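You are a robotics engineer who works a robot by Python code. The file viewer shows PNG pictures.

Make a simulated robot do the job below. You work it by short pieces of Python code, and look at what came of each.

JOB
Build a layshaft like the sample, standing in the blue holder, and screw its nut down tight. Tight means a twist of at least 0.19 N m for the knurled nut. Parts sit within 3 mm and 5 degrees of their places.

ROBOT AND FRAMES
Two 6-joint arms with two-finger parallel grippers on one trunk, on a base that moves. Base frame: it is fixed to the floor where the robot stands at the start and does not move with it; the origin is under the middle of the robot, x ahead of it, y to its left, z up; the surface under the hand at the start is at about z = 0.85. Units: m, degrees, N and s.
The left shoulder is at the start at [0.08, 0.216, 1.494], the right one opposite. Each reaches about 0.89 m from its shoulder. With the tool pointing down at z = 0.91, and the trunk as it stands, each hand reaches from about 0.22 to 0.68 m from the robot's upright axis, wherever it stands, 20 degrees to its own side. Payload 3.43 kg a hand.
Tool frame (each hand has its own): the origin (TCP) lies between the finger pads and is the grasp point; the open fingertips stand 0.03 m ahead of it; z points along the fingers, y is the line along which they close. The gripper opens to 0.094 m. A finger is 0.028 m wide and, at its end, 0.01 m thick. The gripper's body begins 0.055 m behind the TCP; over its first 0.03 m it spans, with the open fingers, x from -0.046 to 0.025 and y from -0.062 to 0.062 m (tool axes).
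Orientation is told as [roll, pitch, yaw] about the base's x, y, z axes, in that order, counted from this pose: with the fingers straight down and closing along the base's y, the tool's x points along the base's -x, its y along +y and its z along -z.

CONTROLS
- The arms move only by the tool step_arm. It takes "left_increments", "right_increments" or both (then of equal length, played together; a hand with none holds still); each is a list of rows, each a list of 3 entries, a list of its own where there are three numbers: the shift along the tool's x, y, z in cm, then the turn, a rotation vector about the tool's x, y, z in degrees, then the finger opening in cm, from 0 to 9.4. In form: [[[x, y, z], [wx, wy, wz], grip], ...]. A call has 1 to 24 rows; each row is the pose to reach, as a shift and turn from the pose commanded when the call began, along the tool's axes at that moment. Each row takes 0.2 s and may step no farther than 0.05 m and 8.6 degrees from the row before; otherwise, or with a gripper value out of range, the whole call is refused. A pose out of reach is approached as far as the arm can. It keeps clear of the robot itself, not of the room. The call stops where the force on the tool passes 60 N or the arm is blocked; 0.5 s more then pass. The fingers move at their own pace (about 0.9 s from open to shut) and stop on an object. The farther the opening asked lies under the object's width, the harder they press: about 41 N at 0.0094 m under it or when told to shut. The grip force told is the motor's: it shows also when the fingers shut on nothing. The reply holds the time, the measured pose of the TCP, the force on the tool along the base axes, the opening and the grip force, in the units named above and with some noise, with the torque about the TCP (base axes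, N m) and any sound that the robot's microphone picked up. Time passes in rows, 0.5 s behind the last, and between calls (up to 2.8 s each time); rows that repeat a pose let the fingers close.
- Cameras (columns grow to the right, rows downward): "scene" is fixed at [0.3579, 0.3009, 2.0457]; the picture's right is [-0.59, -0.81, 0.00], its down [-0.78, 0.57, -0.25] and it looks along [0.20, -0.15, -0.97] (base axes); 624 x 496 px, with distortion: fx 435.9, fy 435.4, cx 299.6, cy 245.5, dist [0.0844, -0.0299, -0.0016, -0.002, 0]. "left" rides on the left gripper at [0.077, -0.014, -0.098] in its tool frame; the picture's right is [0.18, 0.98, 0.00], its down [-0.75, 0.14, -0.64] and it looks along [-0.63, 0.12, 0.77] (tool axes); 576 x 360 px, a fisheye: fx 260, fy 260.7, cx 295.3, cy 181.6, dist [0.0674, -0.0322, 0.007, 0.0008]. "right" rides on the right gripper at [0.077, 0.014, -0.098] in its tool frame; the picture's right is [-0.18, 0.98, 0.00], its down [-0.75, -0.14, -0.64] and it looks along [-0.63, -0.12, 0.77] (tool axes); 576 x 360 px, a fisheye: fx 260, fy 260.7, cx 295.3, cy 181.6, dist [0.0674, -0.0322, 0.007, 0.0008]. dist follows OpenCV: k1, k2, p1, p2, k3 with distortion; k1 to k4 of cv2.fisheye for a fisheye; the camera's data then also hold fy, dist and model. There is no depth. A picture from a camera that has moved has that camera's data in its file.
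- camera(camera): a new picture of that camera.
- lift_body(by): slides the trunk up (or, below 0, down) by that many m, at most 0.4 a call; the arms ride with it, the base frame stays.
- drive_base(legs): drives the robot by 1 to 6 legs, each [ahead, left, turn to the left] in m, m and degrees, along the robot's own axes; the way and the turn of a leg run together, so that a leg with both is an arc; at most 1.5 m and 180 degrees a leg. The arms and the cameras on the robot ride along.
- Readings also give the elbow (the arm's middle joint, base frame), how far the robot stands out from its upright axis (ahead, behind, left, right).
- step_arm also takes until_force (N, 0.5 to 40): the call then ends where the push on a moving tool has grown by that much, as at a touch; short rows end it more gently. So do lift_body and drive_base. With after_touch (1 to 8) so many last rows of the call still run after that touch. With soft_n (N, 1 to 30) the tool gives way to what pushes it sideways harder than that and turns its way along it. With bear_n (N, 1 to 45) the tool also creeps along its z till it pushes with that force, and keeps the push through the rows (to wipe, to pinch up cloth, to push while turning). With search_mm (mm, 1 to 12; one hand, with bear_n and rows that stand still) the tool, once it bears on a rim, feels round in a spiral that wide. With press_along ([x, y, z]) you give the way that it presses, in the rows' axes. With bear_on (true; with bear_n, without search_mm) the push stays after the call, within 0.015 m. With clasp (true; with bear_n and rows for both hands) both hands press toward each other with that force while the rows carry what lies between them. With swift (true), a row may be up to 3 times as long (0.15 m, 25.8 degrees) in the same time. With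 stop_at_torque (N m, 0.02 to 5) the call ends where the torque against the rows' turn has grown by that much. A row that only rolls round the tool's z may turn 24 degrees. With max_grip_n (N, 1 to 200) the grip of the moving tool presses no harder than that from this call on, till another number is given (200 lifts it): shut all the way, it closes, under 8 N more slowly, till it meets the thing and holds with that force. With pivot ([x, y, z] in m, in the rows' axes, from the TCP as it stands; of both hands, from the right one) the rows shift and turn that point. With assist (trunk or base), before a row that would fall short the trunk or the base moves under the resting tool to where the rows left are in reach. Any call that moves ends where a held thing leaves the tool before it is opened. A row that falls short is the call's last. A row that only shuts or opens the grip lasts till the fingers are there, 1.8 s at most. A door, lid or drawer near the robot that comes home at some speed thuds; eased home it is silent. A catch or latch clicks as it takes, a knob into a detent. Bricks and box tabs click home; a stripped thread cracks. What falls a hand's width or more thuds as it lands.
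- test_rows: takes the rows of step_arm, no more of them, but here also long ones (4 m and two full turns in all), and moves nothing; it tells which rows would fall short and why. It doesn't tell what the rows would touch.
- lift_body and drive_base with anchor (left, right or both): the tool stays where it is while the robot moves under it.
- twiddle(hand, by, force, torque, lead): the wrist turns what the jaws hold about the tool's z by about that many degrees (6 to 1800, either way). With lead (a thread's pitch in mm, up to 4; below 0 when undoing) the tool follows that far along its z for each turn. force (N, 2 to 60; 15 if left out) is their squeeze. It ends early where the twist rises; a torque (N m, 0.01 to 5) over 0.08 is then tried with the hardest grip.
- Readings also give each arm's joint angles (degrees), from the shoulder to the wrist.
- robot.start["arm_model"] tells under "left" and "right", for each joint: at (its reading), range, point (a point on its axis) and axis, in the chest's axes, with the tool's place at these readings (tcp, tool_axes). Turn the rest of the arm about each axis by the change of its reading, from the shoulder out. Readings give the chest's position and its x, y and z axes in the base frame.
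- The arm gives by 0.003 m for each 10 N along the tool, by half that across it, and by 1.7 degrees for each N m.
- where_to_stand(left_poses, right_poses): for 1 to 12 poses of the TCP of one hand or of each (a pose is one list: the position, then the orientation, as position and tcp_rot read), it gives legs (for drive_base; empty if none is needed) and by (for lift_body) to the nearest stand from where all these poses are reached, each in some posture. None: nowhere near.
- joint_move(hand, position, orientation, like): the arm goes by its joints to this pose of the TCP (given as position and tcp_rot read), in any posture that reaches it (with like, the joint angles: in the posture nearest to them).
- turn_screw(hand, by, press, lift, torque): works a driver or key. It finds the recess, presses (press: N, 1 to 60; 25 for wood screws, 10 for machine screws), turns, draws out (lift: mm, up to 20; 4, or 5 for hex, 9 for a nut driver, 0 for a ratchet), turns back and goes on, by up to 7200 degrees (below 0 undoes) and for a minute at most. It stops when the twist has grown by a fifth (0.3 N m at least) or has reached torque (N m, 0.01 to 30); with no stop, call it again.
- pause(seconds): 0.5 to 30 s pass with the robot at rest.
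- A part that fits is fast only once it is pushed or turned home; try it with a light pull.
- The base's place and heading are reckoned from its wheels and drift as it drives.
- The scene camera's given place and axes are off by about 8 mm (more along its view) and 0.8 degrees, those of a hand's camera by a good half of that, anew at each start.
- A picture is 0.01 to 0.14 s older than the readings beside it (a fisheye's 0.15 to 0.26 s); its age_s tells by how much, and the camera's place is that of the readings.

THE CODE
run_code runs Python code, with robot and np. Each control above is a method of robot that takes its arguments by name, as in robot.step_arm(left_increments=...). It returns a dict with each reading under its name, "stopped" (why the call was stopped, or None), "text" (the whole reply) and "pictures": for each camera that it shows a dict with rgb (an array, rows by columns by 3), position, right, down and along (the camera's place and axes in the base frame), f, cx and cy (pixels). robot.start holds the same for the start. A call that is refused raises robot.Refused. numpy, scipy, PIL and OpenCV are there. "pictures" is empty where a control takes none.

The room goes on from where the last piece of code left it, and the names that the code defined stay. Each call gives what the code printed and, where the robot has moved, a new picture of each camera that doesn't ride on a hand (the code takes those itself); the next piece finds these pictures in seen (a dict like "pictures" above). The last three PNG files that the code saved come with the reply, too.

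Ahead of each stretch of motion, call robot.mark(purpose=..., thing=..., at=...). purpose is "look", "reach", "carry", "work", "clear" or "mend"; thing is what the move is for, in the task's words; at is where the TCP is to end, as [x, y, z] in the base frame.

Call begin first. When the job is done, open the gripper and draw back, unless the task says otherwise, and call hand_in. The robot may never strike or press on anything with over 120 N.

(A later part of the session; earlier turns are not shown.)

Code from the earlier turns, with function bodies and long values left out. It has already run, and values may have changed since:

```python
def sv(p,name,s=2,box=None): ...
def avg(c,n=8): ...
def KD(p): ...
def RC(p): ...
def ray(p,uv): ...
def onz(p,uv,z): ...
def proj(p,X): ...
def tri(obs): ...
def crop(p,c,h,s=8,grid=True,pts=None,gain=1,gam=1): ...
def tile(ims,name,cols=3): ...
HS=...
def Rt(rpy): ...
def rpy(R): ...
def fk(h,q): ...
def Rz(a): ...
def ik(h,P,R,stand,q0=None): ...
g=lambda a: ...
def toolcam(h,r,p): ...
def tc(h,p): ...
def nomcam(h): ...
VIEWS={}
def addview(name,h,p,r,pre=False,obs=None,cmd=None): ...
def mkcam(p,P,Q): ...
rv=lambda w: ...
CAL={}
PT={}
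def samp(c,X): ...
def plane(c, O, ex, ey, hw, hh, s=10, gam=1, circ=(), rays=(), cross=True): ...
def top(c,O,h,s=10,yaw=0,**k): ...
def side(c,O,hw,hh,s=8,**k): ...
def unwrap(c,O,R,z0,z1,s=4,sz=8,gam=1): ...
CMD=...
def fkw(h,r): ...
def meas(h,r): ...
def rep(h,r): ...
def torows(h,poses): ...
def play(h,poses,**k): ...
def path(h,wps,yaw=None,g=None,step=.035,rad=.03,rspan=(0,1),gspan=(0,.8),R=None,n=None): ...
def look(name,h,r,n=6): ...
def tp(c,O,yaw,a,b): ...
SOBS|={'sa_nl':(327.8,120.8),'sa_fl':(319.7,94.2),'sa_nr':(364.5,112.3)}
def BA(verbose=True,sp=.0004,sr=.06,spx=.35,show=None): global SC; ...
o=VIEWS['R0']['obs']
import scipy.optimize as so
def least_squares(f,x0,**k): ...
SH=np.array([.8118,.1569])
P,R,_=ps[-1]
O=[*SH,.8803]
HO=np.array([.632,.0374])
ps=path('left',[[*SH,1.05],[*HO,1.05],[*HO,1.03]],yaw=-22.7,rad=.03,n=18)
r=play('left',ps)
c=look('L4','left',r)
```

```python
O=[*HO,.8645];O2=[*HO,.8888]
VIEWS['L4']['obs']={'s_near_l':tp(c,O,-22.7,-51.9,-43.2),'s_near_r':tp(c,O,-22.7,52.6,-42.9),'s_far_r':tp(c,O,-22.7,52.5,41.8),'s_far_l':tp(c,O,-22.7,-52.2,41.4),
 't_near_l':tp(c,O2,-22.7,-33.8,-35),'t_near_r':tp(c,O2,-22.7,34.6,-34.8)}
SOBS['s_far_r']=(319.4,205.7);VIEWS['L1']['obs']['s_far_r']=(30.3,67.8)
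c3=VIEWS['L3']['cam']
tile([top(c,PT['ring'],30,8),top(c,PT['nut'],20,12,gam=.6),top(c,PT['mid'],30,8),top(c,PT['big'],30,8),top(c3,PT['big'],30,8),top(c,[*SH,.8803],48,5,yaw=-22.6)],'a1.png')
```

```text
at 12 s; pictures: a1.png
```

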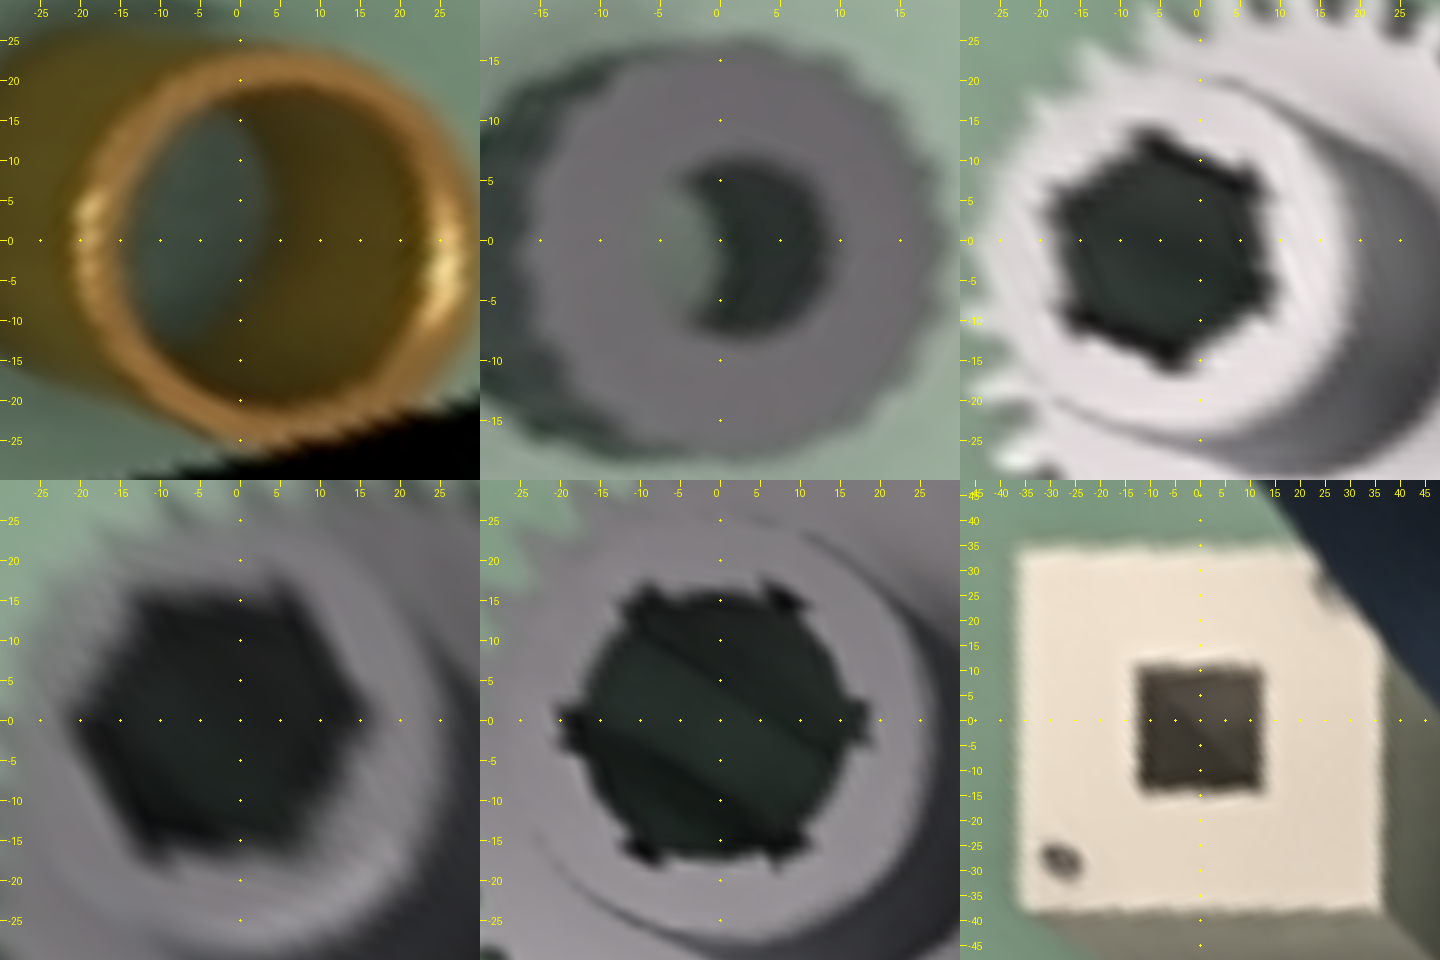

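```python
O=[*SH,.8803]
VIEWS['L4']['obs']|={'ring':tp(c,PT['ring'],0,3.7,-1.2),'nut':tp(c,PT['nut'],0,1.4,-.7),'mid':tp(c,PT['mid'],0,-4.8,-1.3),'big':tp(c,PT['big'],0,-2.5,-.6),'st4':tp(c,O,-22.6,-36.2,-38.1),'st3':tp(c,O,-22.6,36.4,-38),'st1':tp(c,O,-22.6,-36.5,34.7)}
VIEWS['L3']['obs']['big']=tp(c3,PT['big'],0,-.7,-.5)
BA(show=['s_','t_','mid','big','ring','nut','st'])
stc=np.mean([PT['st%d'%i] for i in(1,2,3,4)],0);hc=np.mean([PT[k] for k in PT if k[:2] in('t_','s_')],0)
print(stc,hc,VIEWS['L3']['cam']['P'],rpy(VIEWS['L3']['cam']['R']),VIEWS['L4']['cam']['P'],rpy(VIEWS['L4']['cam']['R']))
```

```text
left 0.19
right 0.19
L0 rms 0.24 {'t_near_r': [-0.6, -0.0]} [-0.  -0.   0.3]
R0 rms 0.12 {} [0. 0. 0.]
L1 rms 0.16 {} [ 1.7  1.8 -0.7]
L2 rms 0.11 {} [-0.3  0.4 -0. ]
R2 rms 0.18 {} [ 0.1 -0.2  0.1]
L3 rms 0.1 {} [-0.2 -0.4  0.1]
L4 rms 0.15 {} [ 0.3  0.1 -0.5]
S 0.17 {}
cam [-1.8 -2.3  2.2] [0.3  0.15 0.15] sd [0.7 0.3 1.2] [0.07 0.13 0.07]
cam [-1.5  2.1  3. ] [-0.28 -0.2   0.03] sd [0.7 0.3 1.2] [0.08 0.13 0.09]
od [-0.0064 -0.0011 -0.0131] g [ 0.0137  0.0474  0.0298  0.0245 -0.0641  0.0212  0.0386]
s_near_r [0.5724 0.0058 0.8643] [0.8 0.5 1.4]
s_near_l [0.6127 0.1018 0.8644] [0.8 0.5 1.4]
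s_far_l [0.69   0.0692 0.8644] [0.8 0.5 1.4]
t_near_r [0.5869 0.0194 0.8884] [0.8 0.5 1.4]
t_near_l [0.6133 0.082  0.8885] [0.8 0.5 1.4]
t_far_l [0.6756 0.0551 0.8884] [0.9 0.7 1.4]
t_far_r [ 0.6495 -0.0069  0.8885] [0.9 0.8 1.4]
mid [0.6899 0.3715 0.8777] [1.  0.8 1.7]
ring [ 0.4822 -0.2492  0.8679] [0.9 0.6 1.4]
nut [ 0.5755 -0.1566  0.8622] [0.9 0.7 1.4]
big [0.8604 0.3639 0.878 ] [1.  0.8 1.5]
st4 [0.792  0.2046 0.8792] [0.8 0.4 1.4]
st3 [0.7641 0.1377 0.8792] [0.8 0.4 1.4]
stop [0.8123 0.157  1.0233] [0.8 0.4 1.4]
st1 [0.8588 0.1766 0.8792] [0.9 0.5 1.4]
s_far_r [ 0.6502 -0.0269  0.8643] [0.8 0.6 1.4]
st2 [0.8311 0.1095 0.8792] [0.9 0.6 1.4]
[0.8115 0.1571 0.8792] [0.6313 0.0374 0.8764] [0.8118 0.1571 0.9804] [ -0.1898   0.014  -22.4526] [0.6323 0.0375 1.0295] [ -0.0562  -0.0156 -22.5139]
at 12 s; pictures: none, as the robot has not moved
```

```python
def sync(h,name):
    c=VIEWS[name]['cam'];CMD[h][0]=c['P'].copy();CMD[h][1]=c['R'].copy()
sync('left','L4')
HO=np.array([.6313,.0374])
robot.mark(purpose='carry',thing='shaft',at=[*HO,.9897])
r=play('left',path('left',[[.6315,.0372,1.02],[.6315,.0372,.9855]],yaw=-22.65,n=9,rspan=(0,.3)),until_force=10)
c=look('L5','left',r);sv(c,'l.png')
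tile([top(c,[*HO,.8885],45,8,yaw=-22.7),top(c,[*HO,.8644],70,6,yaw=-22.7)],'a1.png')
```

```text
t=14.3 stop=None pos=[0.6317, 0.0376, 0.9916] rot=[0.2, -0.1, -23.0] fk=[0.632  0.0368 0.9914] cmd=[0.6315 0.0372 0.9855] [  0.    0.  -22.6]
  F=[3.0, 1.1, -2.4] T=[0.07, -0.07, 0.01] open=0.0308 grip=41.0 q=[-30.0, 32.4, 0.0, 62.0, -0.2, -94.4, 37.7] chest=[0.1862, 0.3671, 1.4949]
   left joints allow a turn about the tool's z of [210.0, -130.0]
L5 cam-implied [0.6325 0.038  0.9908] [  0.0106  -0.0808 -22.8787] read [0.6317 0.0376 0.9916] [  0.2  -0.1 -23. ]
at 14 s; pictures: scene, l.png, a1.png
```

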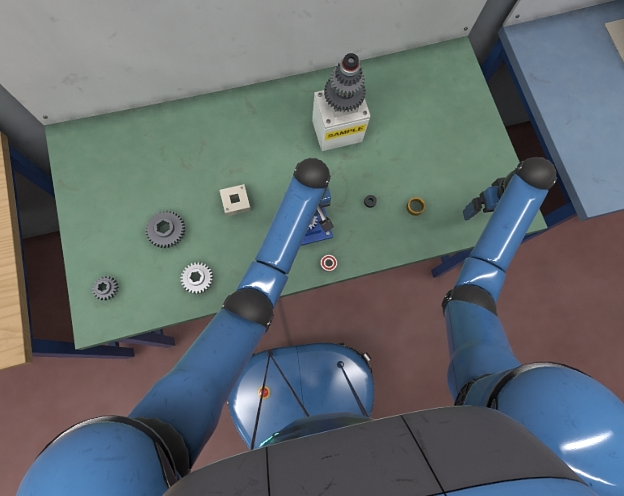

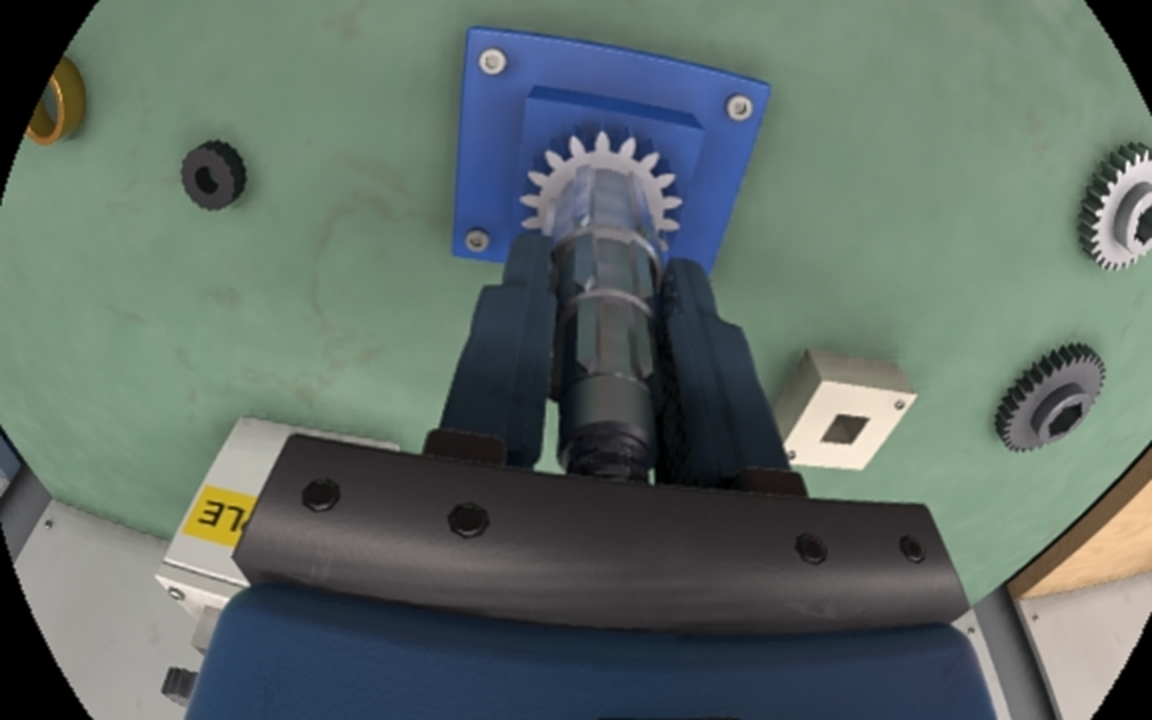

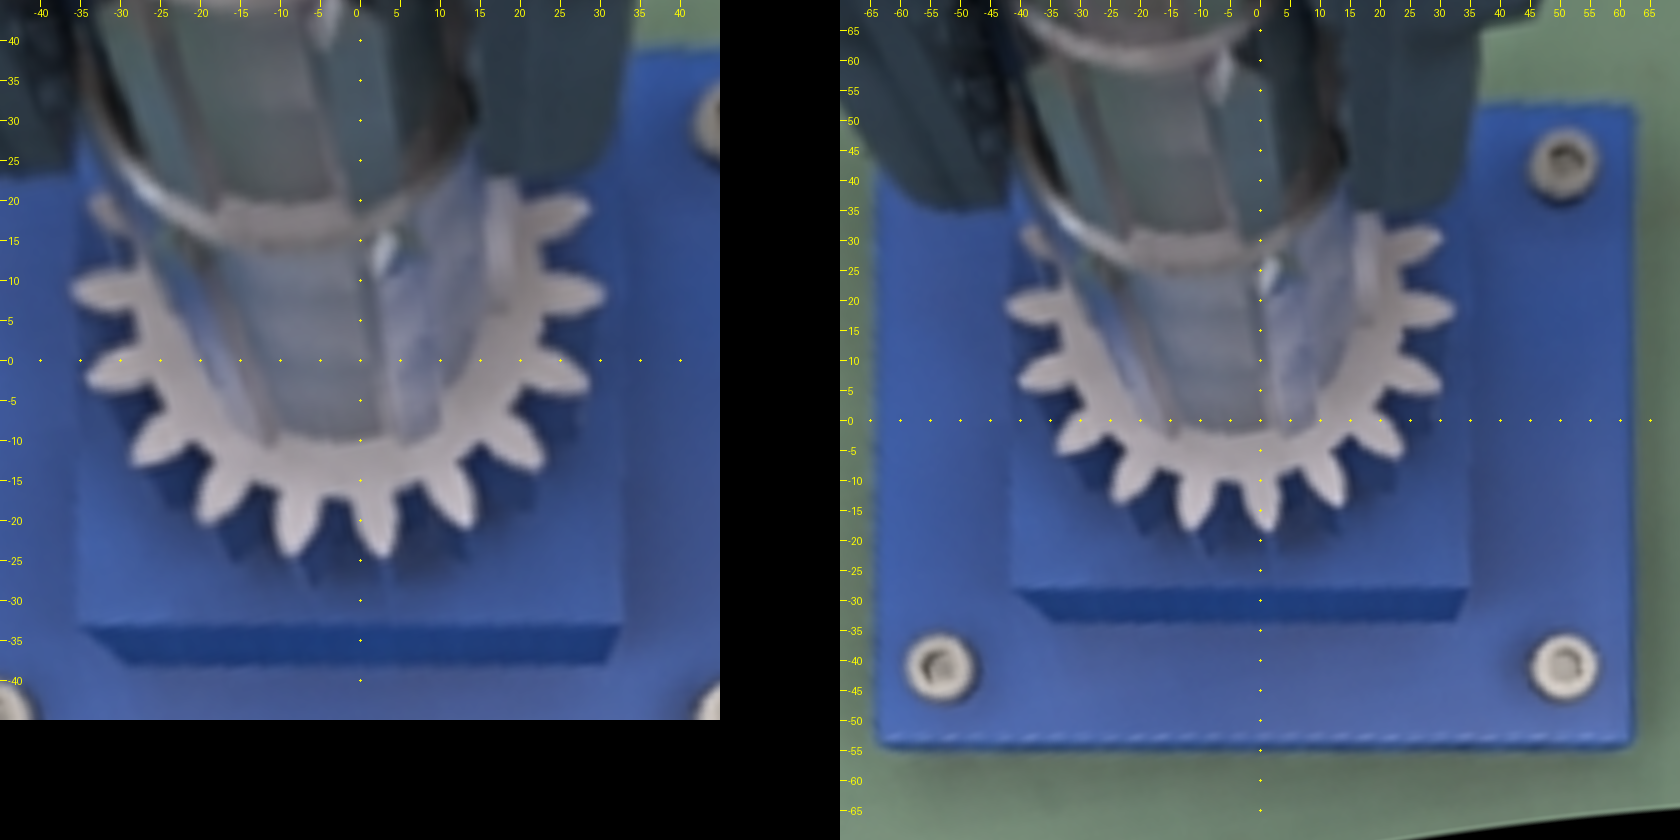

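```python
print(r['text'][:400]); print(r['text'][-300:])
O=[*HO,.8644];O2=[*HO,.8885]
ob={'s_near_l':tp(c,O,-22.7,-53.4,-41.2),'s_near_r':tp(c,O,-22.7,50.8,-41.2),'s_far_r':tp(c,O,-22.7,50.6,43.1),'t_near_l':tp(c,O2,-22.7,-35.4,-33.1),'t_near_r':tp(c,O2,-22.7,32.8,-32.9)}
def pnp(name,ob,sp=.002,sr=.3):
    V=VIEWS[name];t,Q=CAL[V['h']]
    def cam(x):
        R=rv(x[3:])@V['R'];P=V['P']+x[:3];q=mkcam(V['p'],P+R@t,R@Q);q['P']=P;q['R']=R;return q
    f=lambda x:np.r_[(proj(cam(x),[PT[k] for k in ob])-list(ob.values())).ravel()/.25,x[:3]/sp,x[3:]/np.radians(sr)]
    s=so.least_squares(f,np.zeros(6),x_scale=.001);V['cam']=cam(s.x);print('pnp',V['cam']['P'],rpy(V['cam']['R']),(s.fun[:-6]*.25).std());return V['cam']
c=pnp('L5',ob)
c3=VIEWS['L3']['cam']
tile([top(c3,[*stc[:2],.8792+.017],35,10,yaw=-22.7,circ=[30]),top(c,[*HO,.8885+.017],35,10,yaw=-22.7,circ=[30])],'a1.png')
BG=PT['big'].copy()
tile([side(c3,[*BG[:2],.865],60,50,6),unwrap(c3,BG,.026,.855,.89,4,12),unwrap(c3,BG,.051,.84,.875,4,12),top(VIEWS['L1']['cam'],BG,30,10,circ=[16.5,26],rays=np.arange(31.5,390,60))],'a2.png',2)
```

```text
clock: 14.3
left_position: [0.6317, 0.0376, 0.9916]
left_tcp_rot: [0.2, -0.1, -23.0]
left_contact_force: [3.0, 1.1, -2.4]
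left_wrist_torque: [0.07, -0.07, 0.01]
left_opening: 0.0308
left_finger_force: 41.0
left_joint angles: [-30.0, 32.4, 0.0, 62.0, -0.2, -94.4, 37.7]
left_elbow: [0.4761, 0.3149, 1.2073]
right_position: [0.3483, -0.3301, 0.9995]
right_tcp_rot: [-0.1, -0.1, -30.8]
right_contact_for
bout the tool's z of: [210.0, -130.0]
trunk travel left (down, up): [-0.826, 0.014]
robot x, y, heading: [0.1846, 0.3664, -31.0]
stands out: [0.605, 0.36, 0.369, 0.579]
chest position: [0.1862, 0.3671, 1.4949]
chest axes: [[0.8598, -0.5107, -0.0004], [0.5107, 0.8598, -0.0005], [0.0006, 0.0003, 1.0]]
pnp [0.6308 0.0374 0.991 ] [ -0.0293  -0.1753 -23.1045] 0.09209704855146887
at 14 s; pictures: a1.png, a2.png
```

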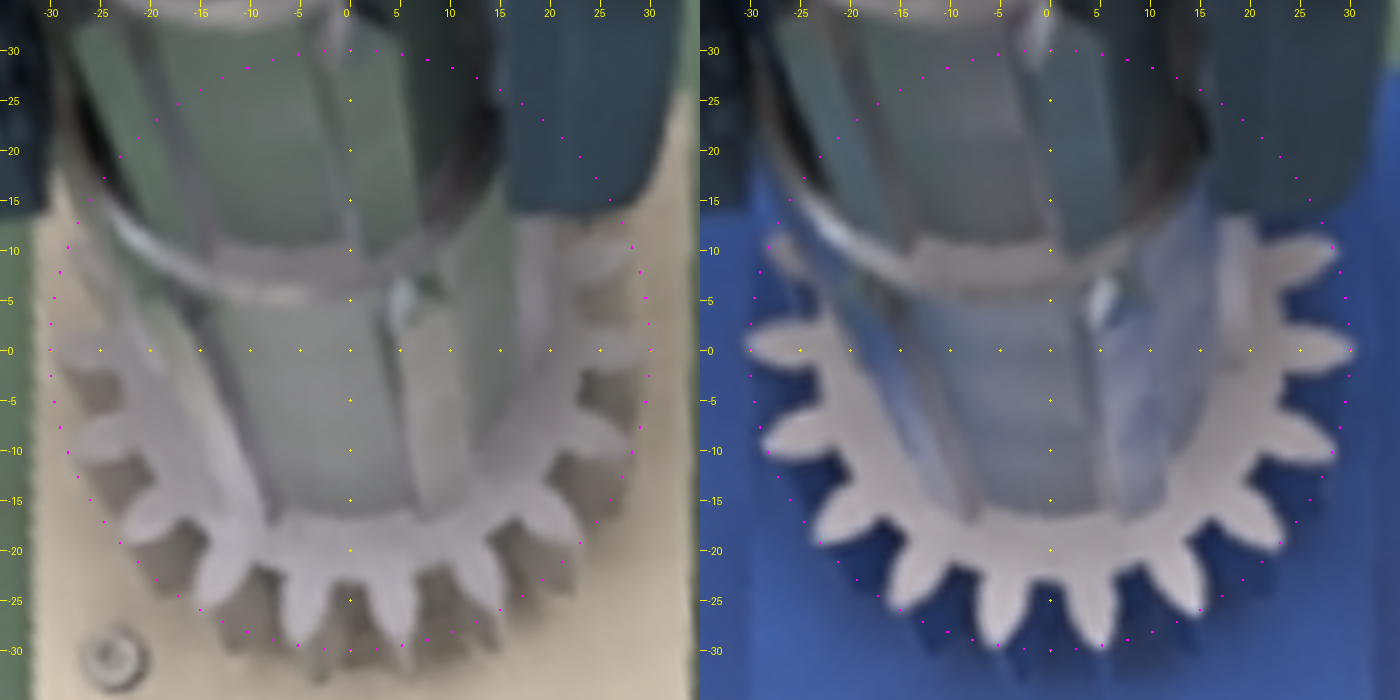

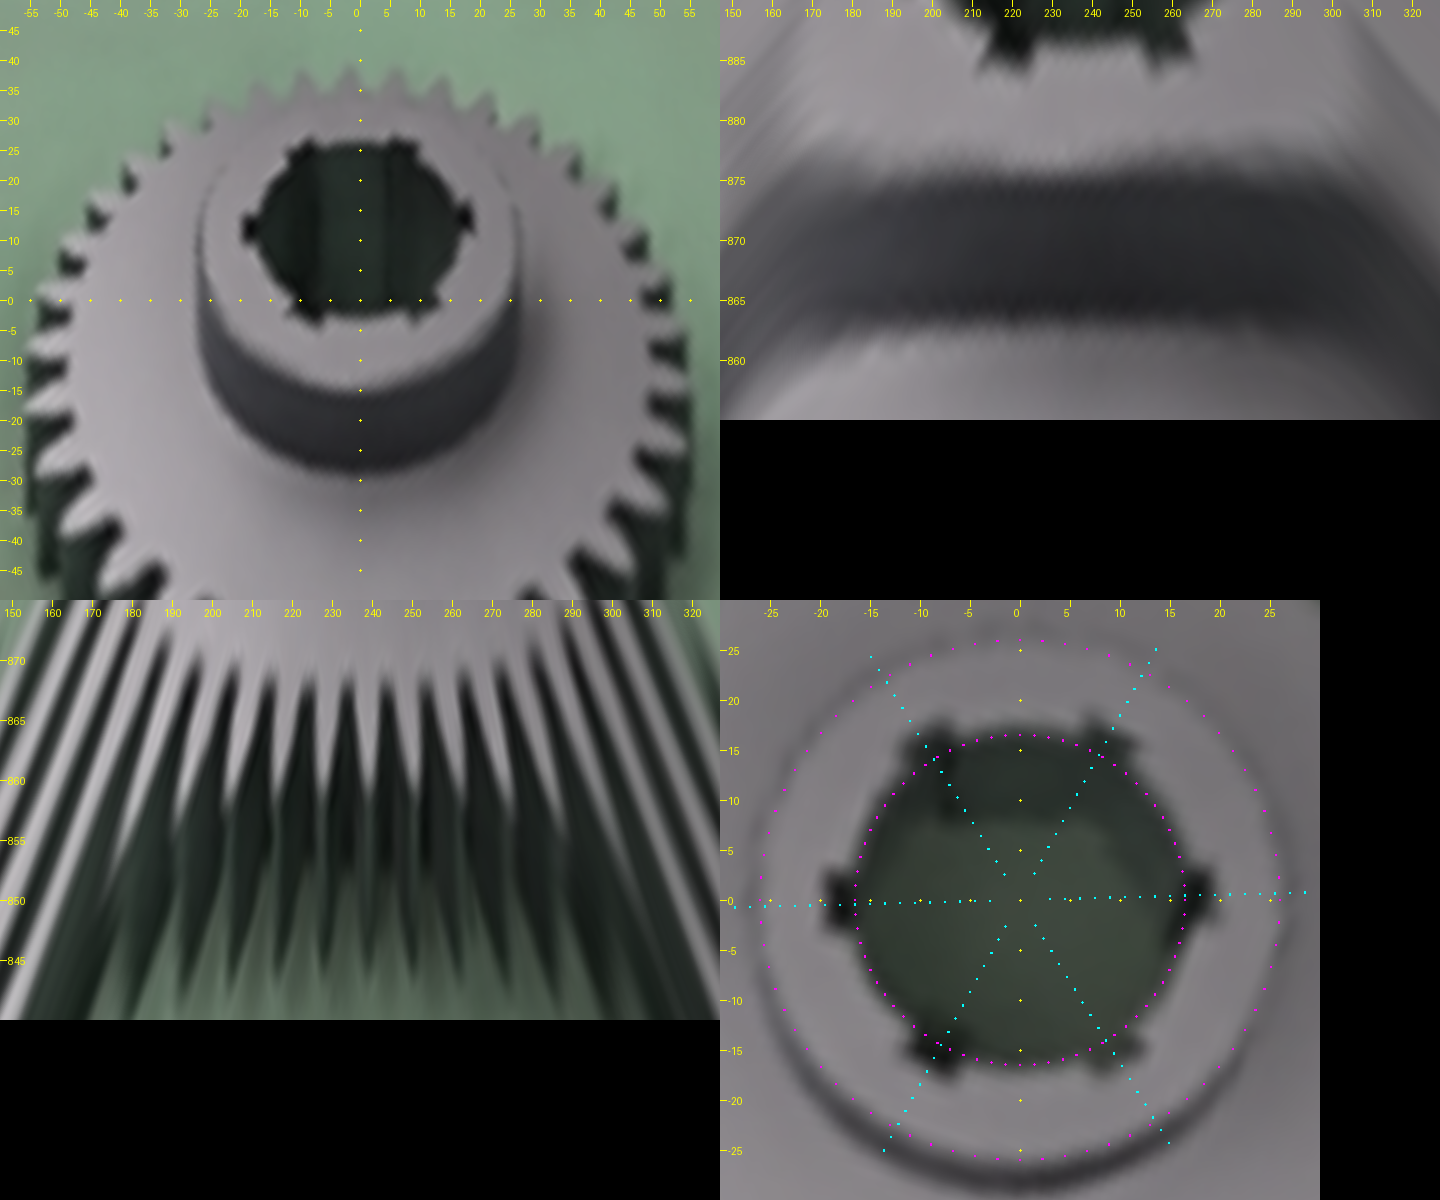

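```python
sync('left','L5')
P,R,_=CMD['left']
robot.mark(purpose='clear',thing='shaft',at=[*HO,1.075])
CMD['left'][2]=4.6
ps=[(P,R,4.6)]+path('left',[[P[0],P[1],1.078]],g=6.0,n=5)
r=play('left',ps)
c=look('L6','left',r);sv(c,'l.png')
robot.mark(purpose='reach',thing='big gear',at=[*BG[:2],.897])
r=play('left',path('left',[[.72,.165,1.06],[*BG[:2],.99],[*BG[:2],.935]],yaw=1.5,g=7.0,rad=.07,step=.045))
c=look('L7','left',r);sv(c,'l2.png')
c6=VIEWS['L6']['cam']
tile([top(c6,[*HO,.8644],70,4,yaw=-22.7),top(c6,[*HO,1.0335],14,20,yaw=-22.7,circ=[7]),top(c,[*BG[:2],.877],28,10,circ=[16.5,26],rays=np.arange(31.5,390,60))],'a1.png')
```

```text
t=17.8 stop=None pos=[0.6312, 0.0361, 1.0734] rot=[0.0, 0.0, -23.1] fk=[0.6315 0.0344 1.0737] cmd=[0.6308 0.0374 1.078 ] [ -0.   -0.2 -23.1]
  F=[-0.1, 0.0, -0.8] T=[0.0, -0.03, -0.05] open=0.0605 grip=0.1 q=[-29.9, 33.9, 0.0, 74.3, 0.0, -108.1, 37.6] chest=[0.1846, 0.3658, 1.4946]
   left joints allow a turn about the tool's z of [210.0, -130.0]
L6 cam-implied [0.6312 0.0358 1.073 ] [ -0.0193  -0.0803 -22.9644] read [0.6312 0.0361 1.0734] [  0.    0.  -23.1]
t=21.5 stop=None pos=[0.8585, 0.3635, 0.929] rot=[0.1, 0.2, 1.5] fk=[0.8581 0.3618 0.9297] cmd=[0.8604 0.3639 0.935 ] [0.  0.  1.5]
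  F=[0.2, -1.1, 0.9] T=[-0.02, 0.01, -0.03] open=0.0696 grip=0.0 q=[14.0, 28.0, 0.0, 58.3, 0.1, -86.5, 18.2] chest=[0.1848, 0.366, 1.4946]
   left joints allow a turn about the tool's z of [190.0, -150.0]
L7 cam-implied [0.858  0.3646 0.9287] [0.0747 0.1528 1.5373] read [0.8585 0.3635 0.929 ] [0.1 0.2 1.5]
at 21 s; pictures: scene, l.png, l2.png, a1.png
```

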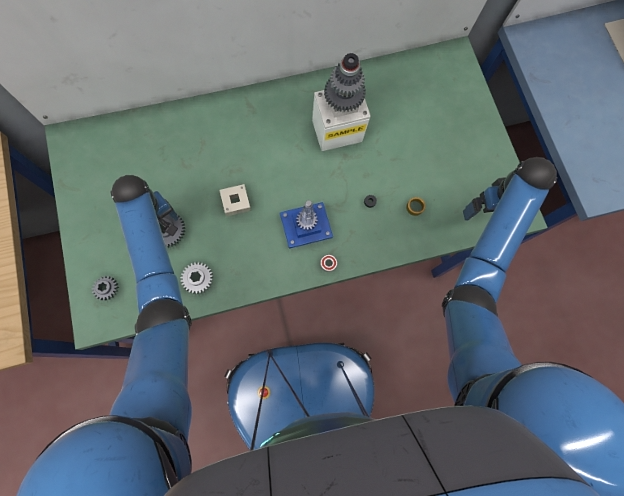

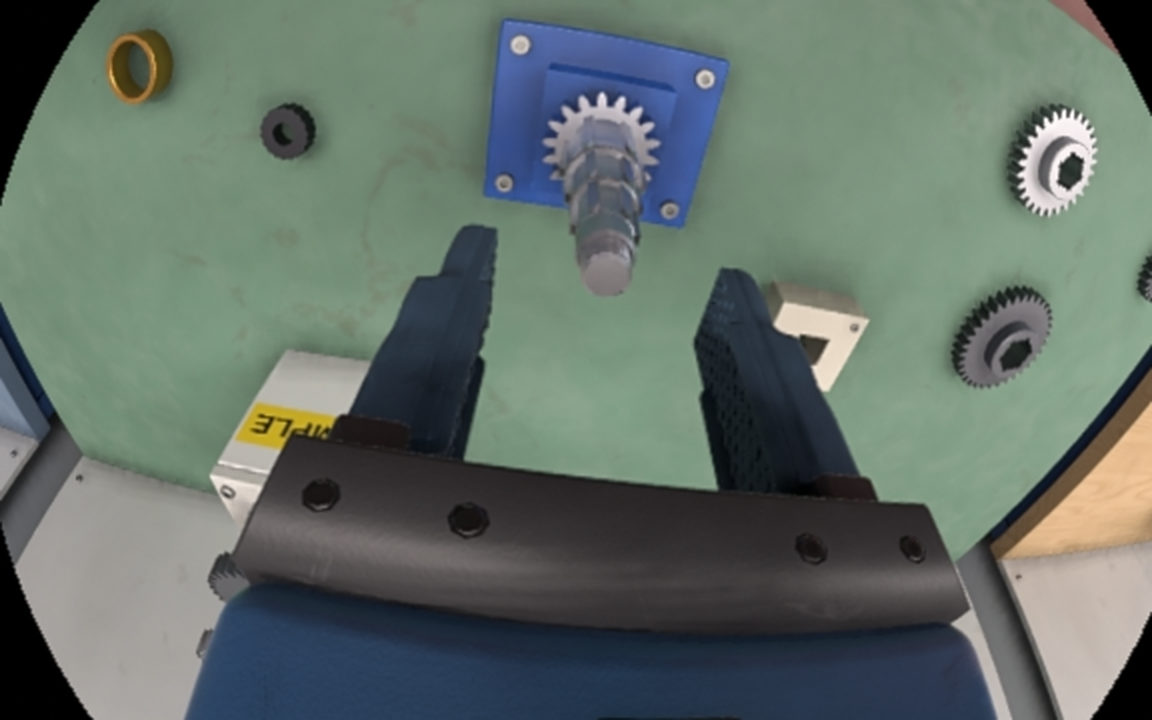

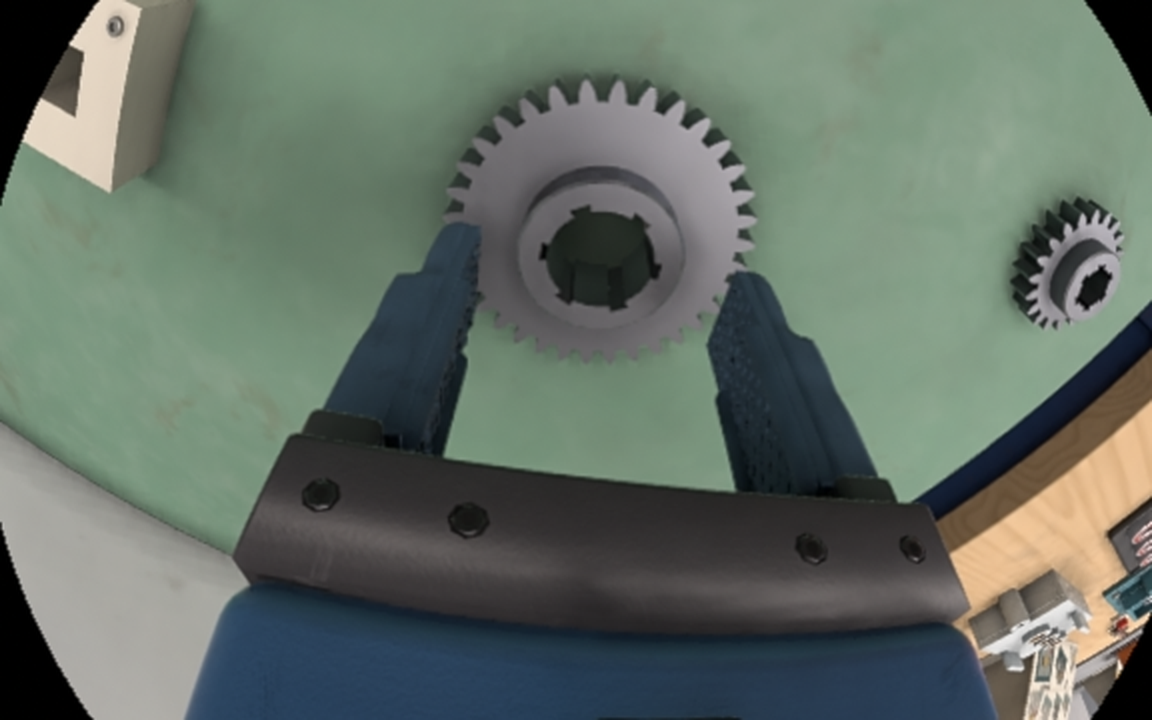

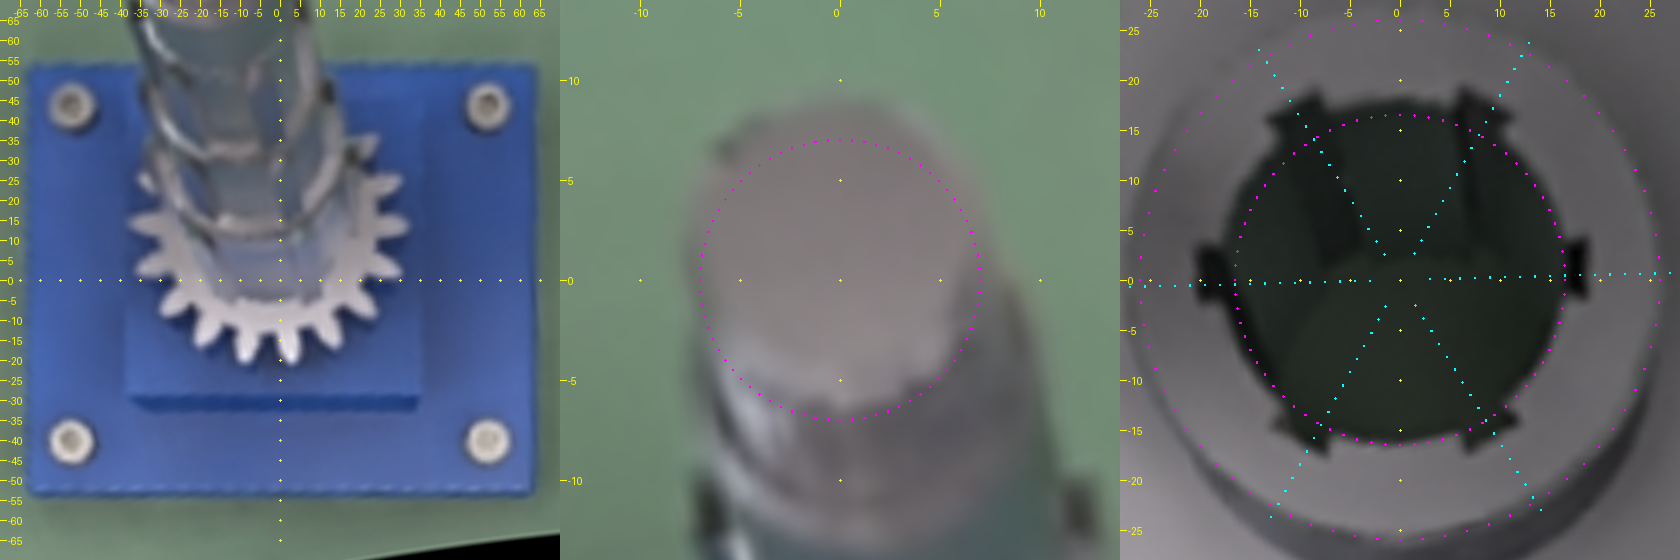

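```python
O=[*HO,.8644]
VIEWS['L6']['obs']={'s_near_l':tp(c6,O,-22.7,-52.3,-40.4),'s_near_r':tp(c6,O,-22.7,52,-40.3),'s_far_r':tp(c6,O,-22.7,52,43.9),'s_far_l':tp(c6,O,-22.7,-52.2,43.7),'htop':tp(c6,[*HO,1.0335],-22.7,-.2,1.3)}
VIEWS['L5']['obs']=ob;VIEWS['L5']['k']=3
VIEWS['L7']['obs']={'big':tp(c,[*BG[:2],.877],0,-.75,.9)}
SOBS['small']=(101.7,286.2);SOBS['brg']=(328.3,262.3)
sm=onz(SC,SOBS['small'],.877)
tile([top(c,sm,24,10,gam=.7),top(c,[*SH,.8792],48,5,yaw=-22.6),top(c6,PT['mid'],30,8),top(c6,PT['ring'],30,8),top(c6,PT['nut'],20,12,gam=.6),top(VIEWS['L0']['cam'],PT['mid'],30,8)],'a1.png')
```

```text
at 21 s; pictures: a1.png
```

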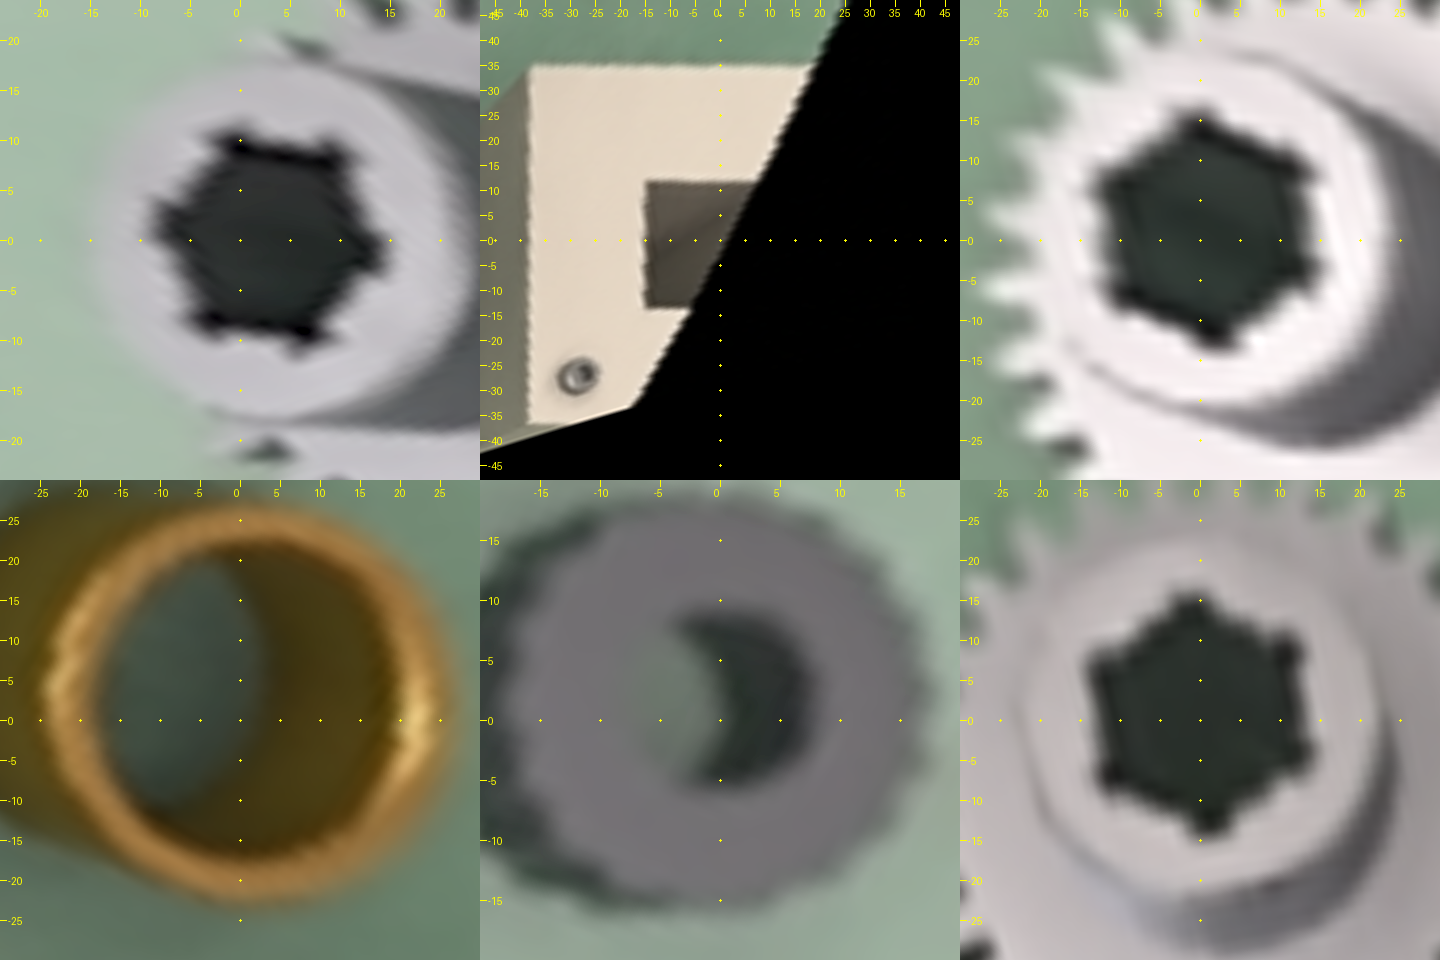

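```python
VIEWS['L7']['obs']|={'small':tp(c,sm,0,2.8,-.1),'st1':tp(c,[*SH,.8792],-22.6,-38,35.1),'st4':tp(c,[*SH,.8792],-22.6,-38.3,-36.6)}
VIEWS['L6']['obs']|={'mid':tp(c6,PT['mid'],0,.7,1.3),'ring':tp(c6,PT['ring'],0,1,1.9),'nut':tp(c6,PT['nut'],0,.1,1.6)}
BA(show=['s_','t_n','mid','big','ring','nut','sm','stop'])
print(VIEWS['L7']['cam']['P'],rpy(VIEWS['L7']['cam']['R']),VIEWS['L6']['cam']['P'])
c=VIEWS['L7']['cam'];c3=VIEWS['L3']['cam'];BG=PT['big'].copy()
for z in(1.032,1.033,1.034):print(onz(VIEWS['L6']['cam'],VIEWS['L6']['obs']['htop'],z))
print(np.mean([PT[k] for k in PT if k[:2] in('t_','s_')],0))
tile([top(c,[*BG[:2],BG[2]-.014],56,6,circ=[26,54]),top(c3,[*BG[:2],BG[2]-.014],56,6,circ=[26,54]),unwrap(c3,BG,.026,.855,.885,3,14),unwrap(c,PT['small'],.018,.855,.885,3,14)],'a1.png',2)
```

```text
left 0.2
right 0.2
L0 rms 0.25 {'t_near_r': [-0.7, 0.0]} [-0.   0.   0.3]
R0 rms 0.11 {} [-0. -0. -0.]
L1 rms 0.17 {} [ 2.2  2.2 -1. ]
L2 rms 0.11 {} [ 0.   0.4 -0. ]
R2 rms 0.22 {'ring': [-0.1, 0.6]} [ 0.2 -0.2  0.2]
L3 rms 0.08 {} [ 0.  -0.3  0.1]
L4 rms 0.12 {} [ 0.7 -0.  -0.6]
L5 rms 0.07 {} [-0.9 -0.7 -0.2]
L6 rms 0.11 {} [-0.8  0.3 -0.1]
L7 rms 0.08 {} [-0.2 -0.2  0.2]
S 0.17 {'t_far_l': [-0.6, -0.0]}
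cam [-1.8 -2.3  1.7] [0.31 0.28 0.16] sd [0.7 0.2 1.1] [0.06 0.11 0.06]
cam [-1.5  2.1  2.5] [-0.28 -0.12  0.02] sd [0.7 0.3 1.1] [0.08 0.12 0.09]
od [-0.0059 -0.0008 -0.0132] g [ 0.0137  0.0476  0.0299  0.0245 -0.0645  0.0212  0.0386]
s_near_r [0.5723 0.0057 0.8643] [0.7 0.4 1.4]
s_near_l [0.6126 0.1019 0.8644] [0.7 0.4 1.3]
s_far_l [0.69   0.0693 0.8644] [0.8 0.4 1.3]
t_near_r [0.5869 0.0192 0.8884] [0.7 0.4 1.4]
t_near_l [0.6132 0.0821 0.8886] [0.7 0.4 1.4]
mid [0.6898 0.3717 0.8779] [0.9 0.8 1.6]
ring [ 0.4822 -0.2491  0.8684] [0.8 0.6 1.4]
nut [ 0.5754 -0.1564  0.8625] [0.8 0.6 1.4]
big [0.8605 0.3643 0.878 ] [0.9 0.4 1.5]
stop [0.8127 0.1571 1.0231] [0.8 0.4 1.4]
s_far_r [ 0.6501 -0.0268  0.8643] [0.8 0.5 1.4]
small [0.815  0.5821 0.8751] [0.9 1.5 1.7]
[0.858  0.3639 0.9291] [0.0682 0.1838 1.5062] [0.6304 0.0363 1.0731]
[0.6324 0.0373 1.032 ]
[0.6319 0.0374 1.033 ]
[0.6313 0.0375 1.034 ]
[0.6313 0.0375 0.8764]
at 21 s; pictures: a1.png
```

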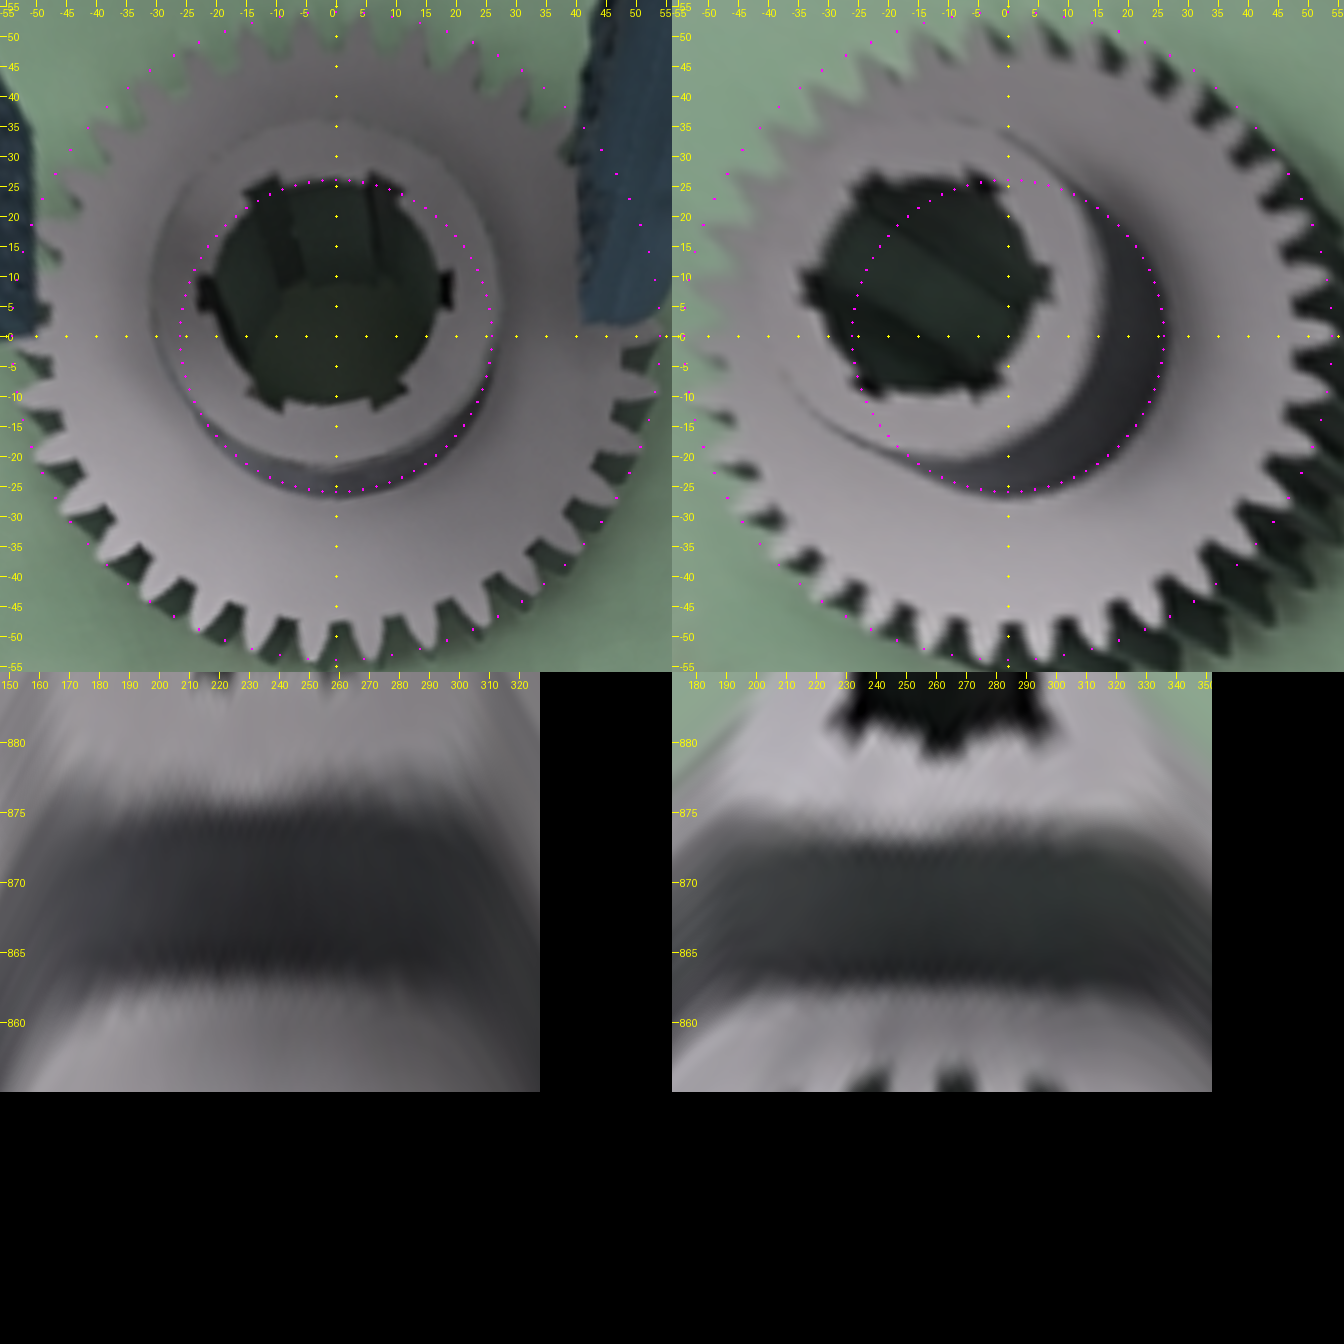

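```python
sync('left','L7')
robot.mark(purpose='reach',thing='big gear',at=[*BG[:2],.897])
ps=path('left',[[*BG[:2],.897]],yaw=1.2,g=6.4,n=4);P,R,_=ps[-1];ps+=[(P,R,3.8)]
r=play('left',ps)
c=look('L8','left',r)
assert .048<r['left_opening']<.056
robot.mark(purpose='carry',thing='big gear',at=[*HO,.982])
r=play('left',path('left',[[*BG[:2],.98],[.715,.157,1.096],[*HO,1.093]],yaw=-22.7,rad=.06,step=.04,rspan=(.1,.9)))
c=look('L9','left',r);sv(c,'l.png')
def inhand(c,zt,h=28,s=10,**k):
    return plane(c,c['P']+c['R'][:,2]*zt,-c['R'][:,1],-c['R'][:,0],h,h,s,**k)
tile([inhand(VIEWS[n]['cam'],.019,circ=[17,26],rays=np.arange(30,390,60)) for n in('L8','L9')]+[top(c,[*HO,1.0335],14,20,yaw=-22.7,circ=[7.5])],'a1.png')
```

```text
t=23.1 stop=None pos=[0.8606, 0.3649, 0.8979] rot=[-0.2, -0.1, 1.4] fk=[0.8618 0.3638 0.899 ] cmd=[0.8605 0.3643 0.897 ] [0.  0.  1.2]
  F=[0.6, -2.1, 1.6] T=[0.07, 0.13, 0.0] open=0.0533 grip=40.6 q=[14.4, 30.1, 0.0, 49.1, 0.2, -79.0, 17.8] chest=[0.1847, 0.3655, 1.4946]
   left joints allow a turn about the tool's z of [190.0, -150.0]
L8 cam-implied [0.8617 0.3646 0.8979] [-0.0446 -0.0239  1.5586] read [0.8606 0.3649 0.8979] [-0.2 -0.1  1.4]
t=26.7 stop=None pos=[0.7202, 0.1607, 1.085] rot=[-0.2, -0.2, -16.4] fk=[0.7213 0.1607 1.0846] cmd=[0.6313 0.0374 1.093 ] [  0.    0.  -22.7]
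  F=[-0.3, 0.2, -9.5] T=[-0.02, 0.01, 0.01] open=0.0533 grip=40.9 q=[-13.8, 26.6, 0.0, 88.9, 0.0, -115.1, 28.2] chest=[0.1869, 0.3658, 1.4941]
   left hand out of reach, approached as far as the arm can row 13 (row 13: joint 5 at its end (1 is at the shoulder); short by 0.036 m and 2.0 degrees)
   left joints allow a turn about the tool's z of [200.0, -140.0]
L9 cam-implied [0.721  0.1608 1.0848] [ -0.1768  -0.3307 -16.3266] read [0.7202 0.1607 1.085 ] [ -0.2  -0.2 -16.4]
at 27 s; pictures: scene, l.png, a1.png
```

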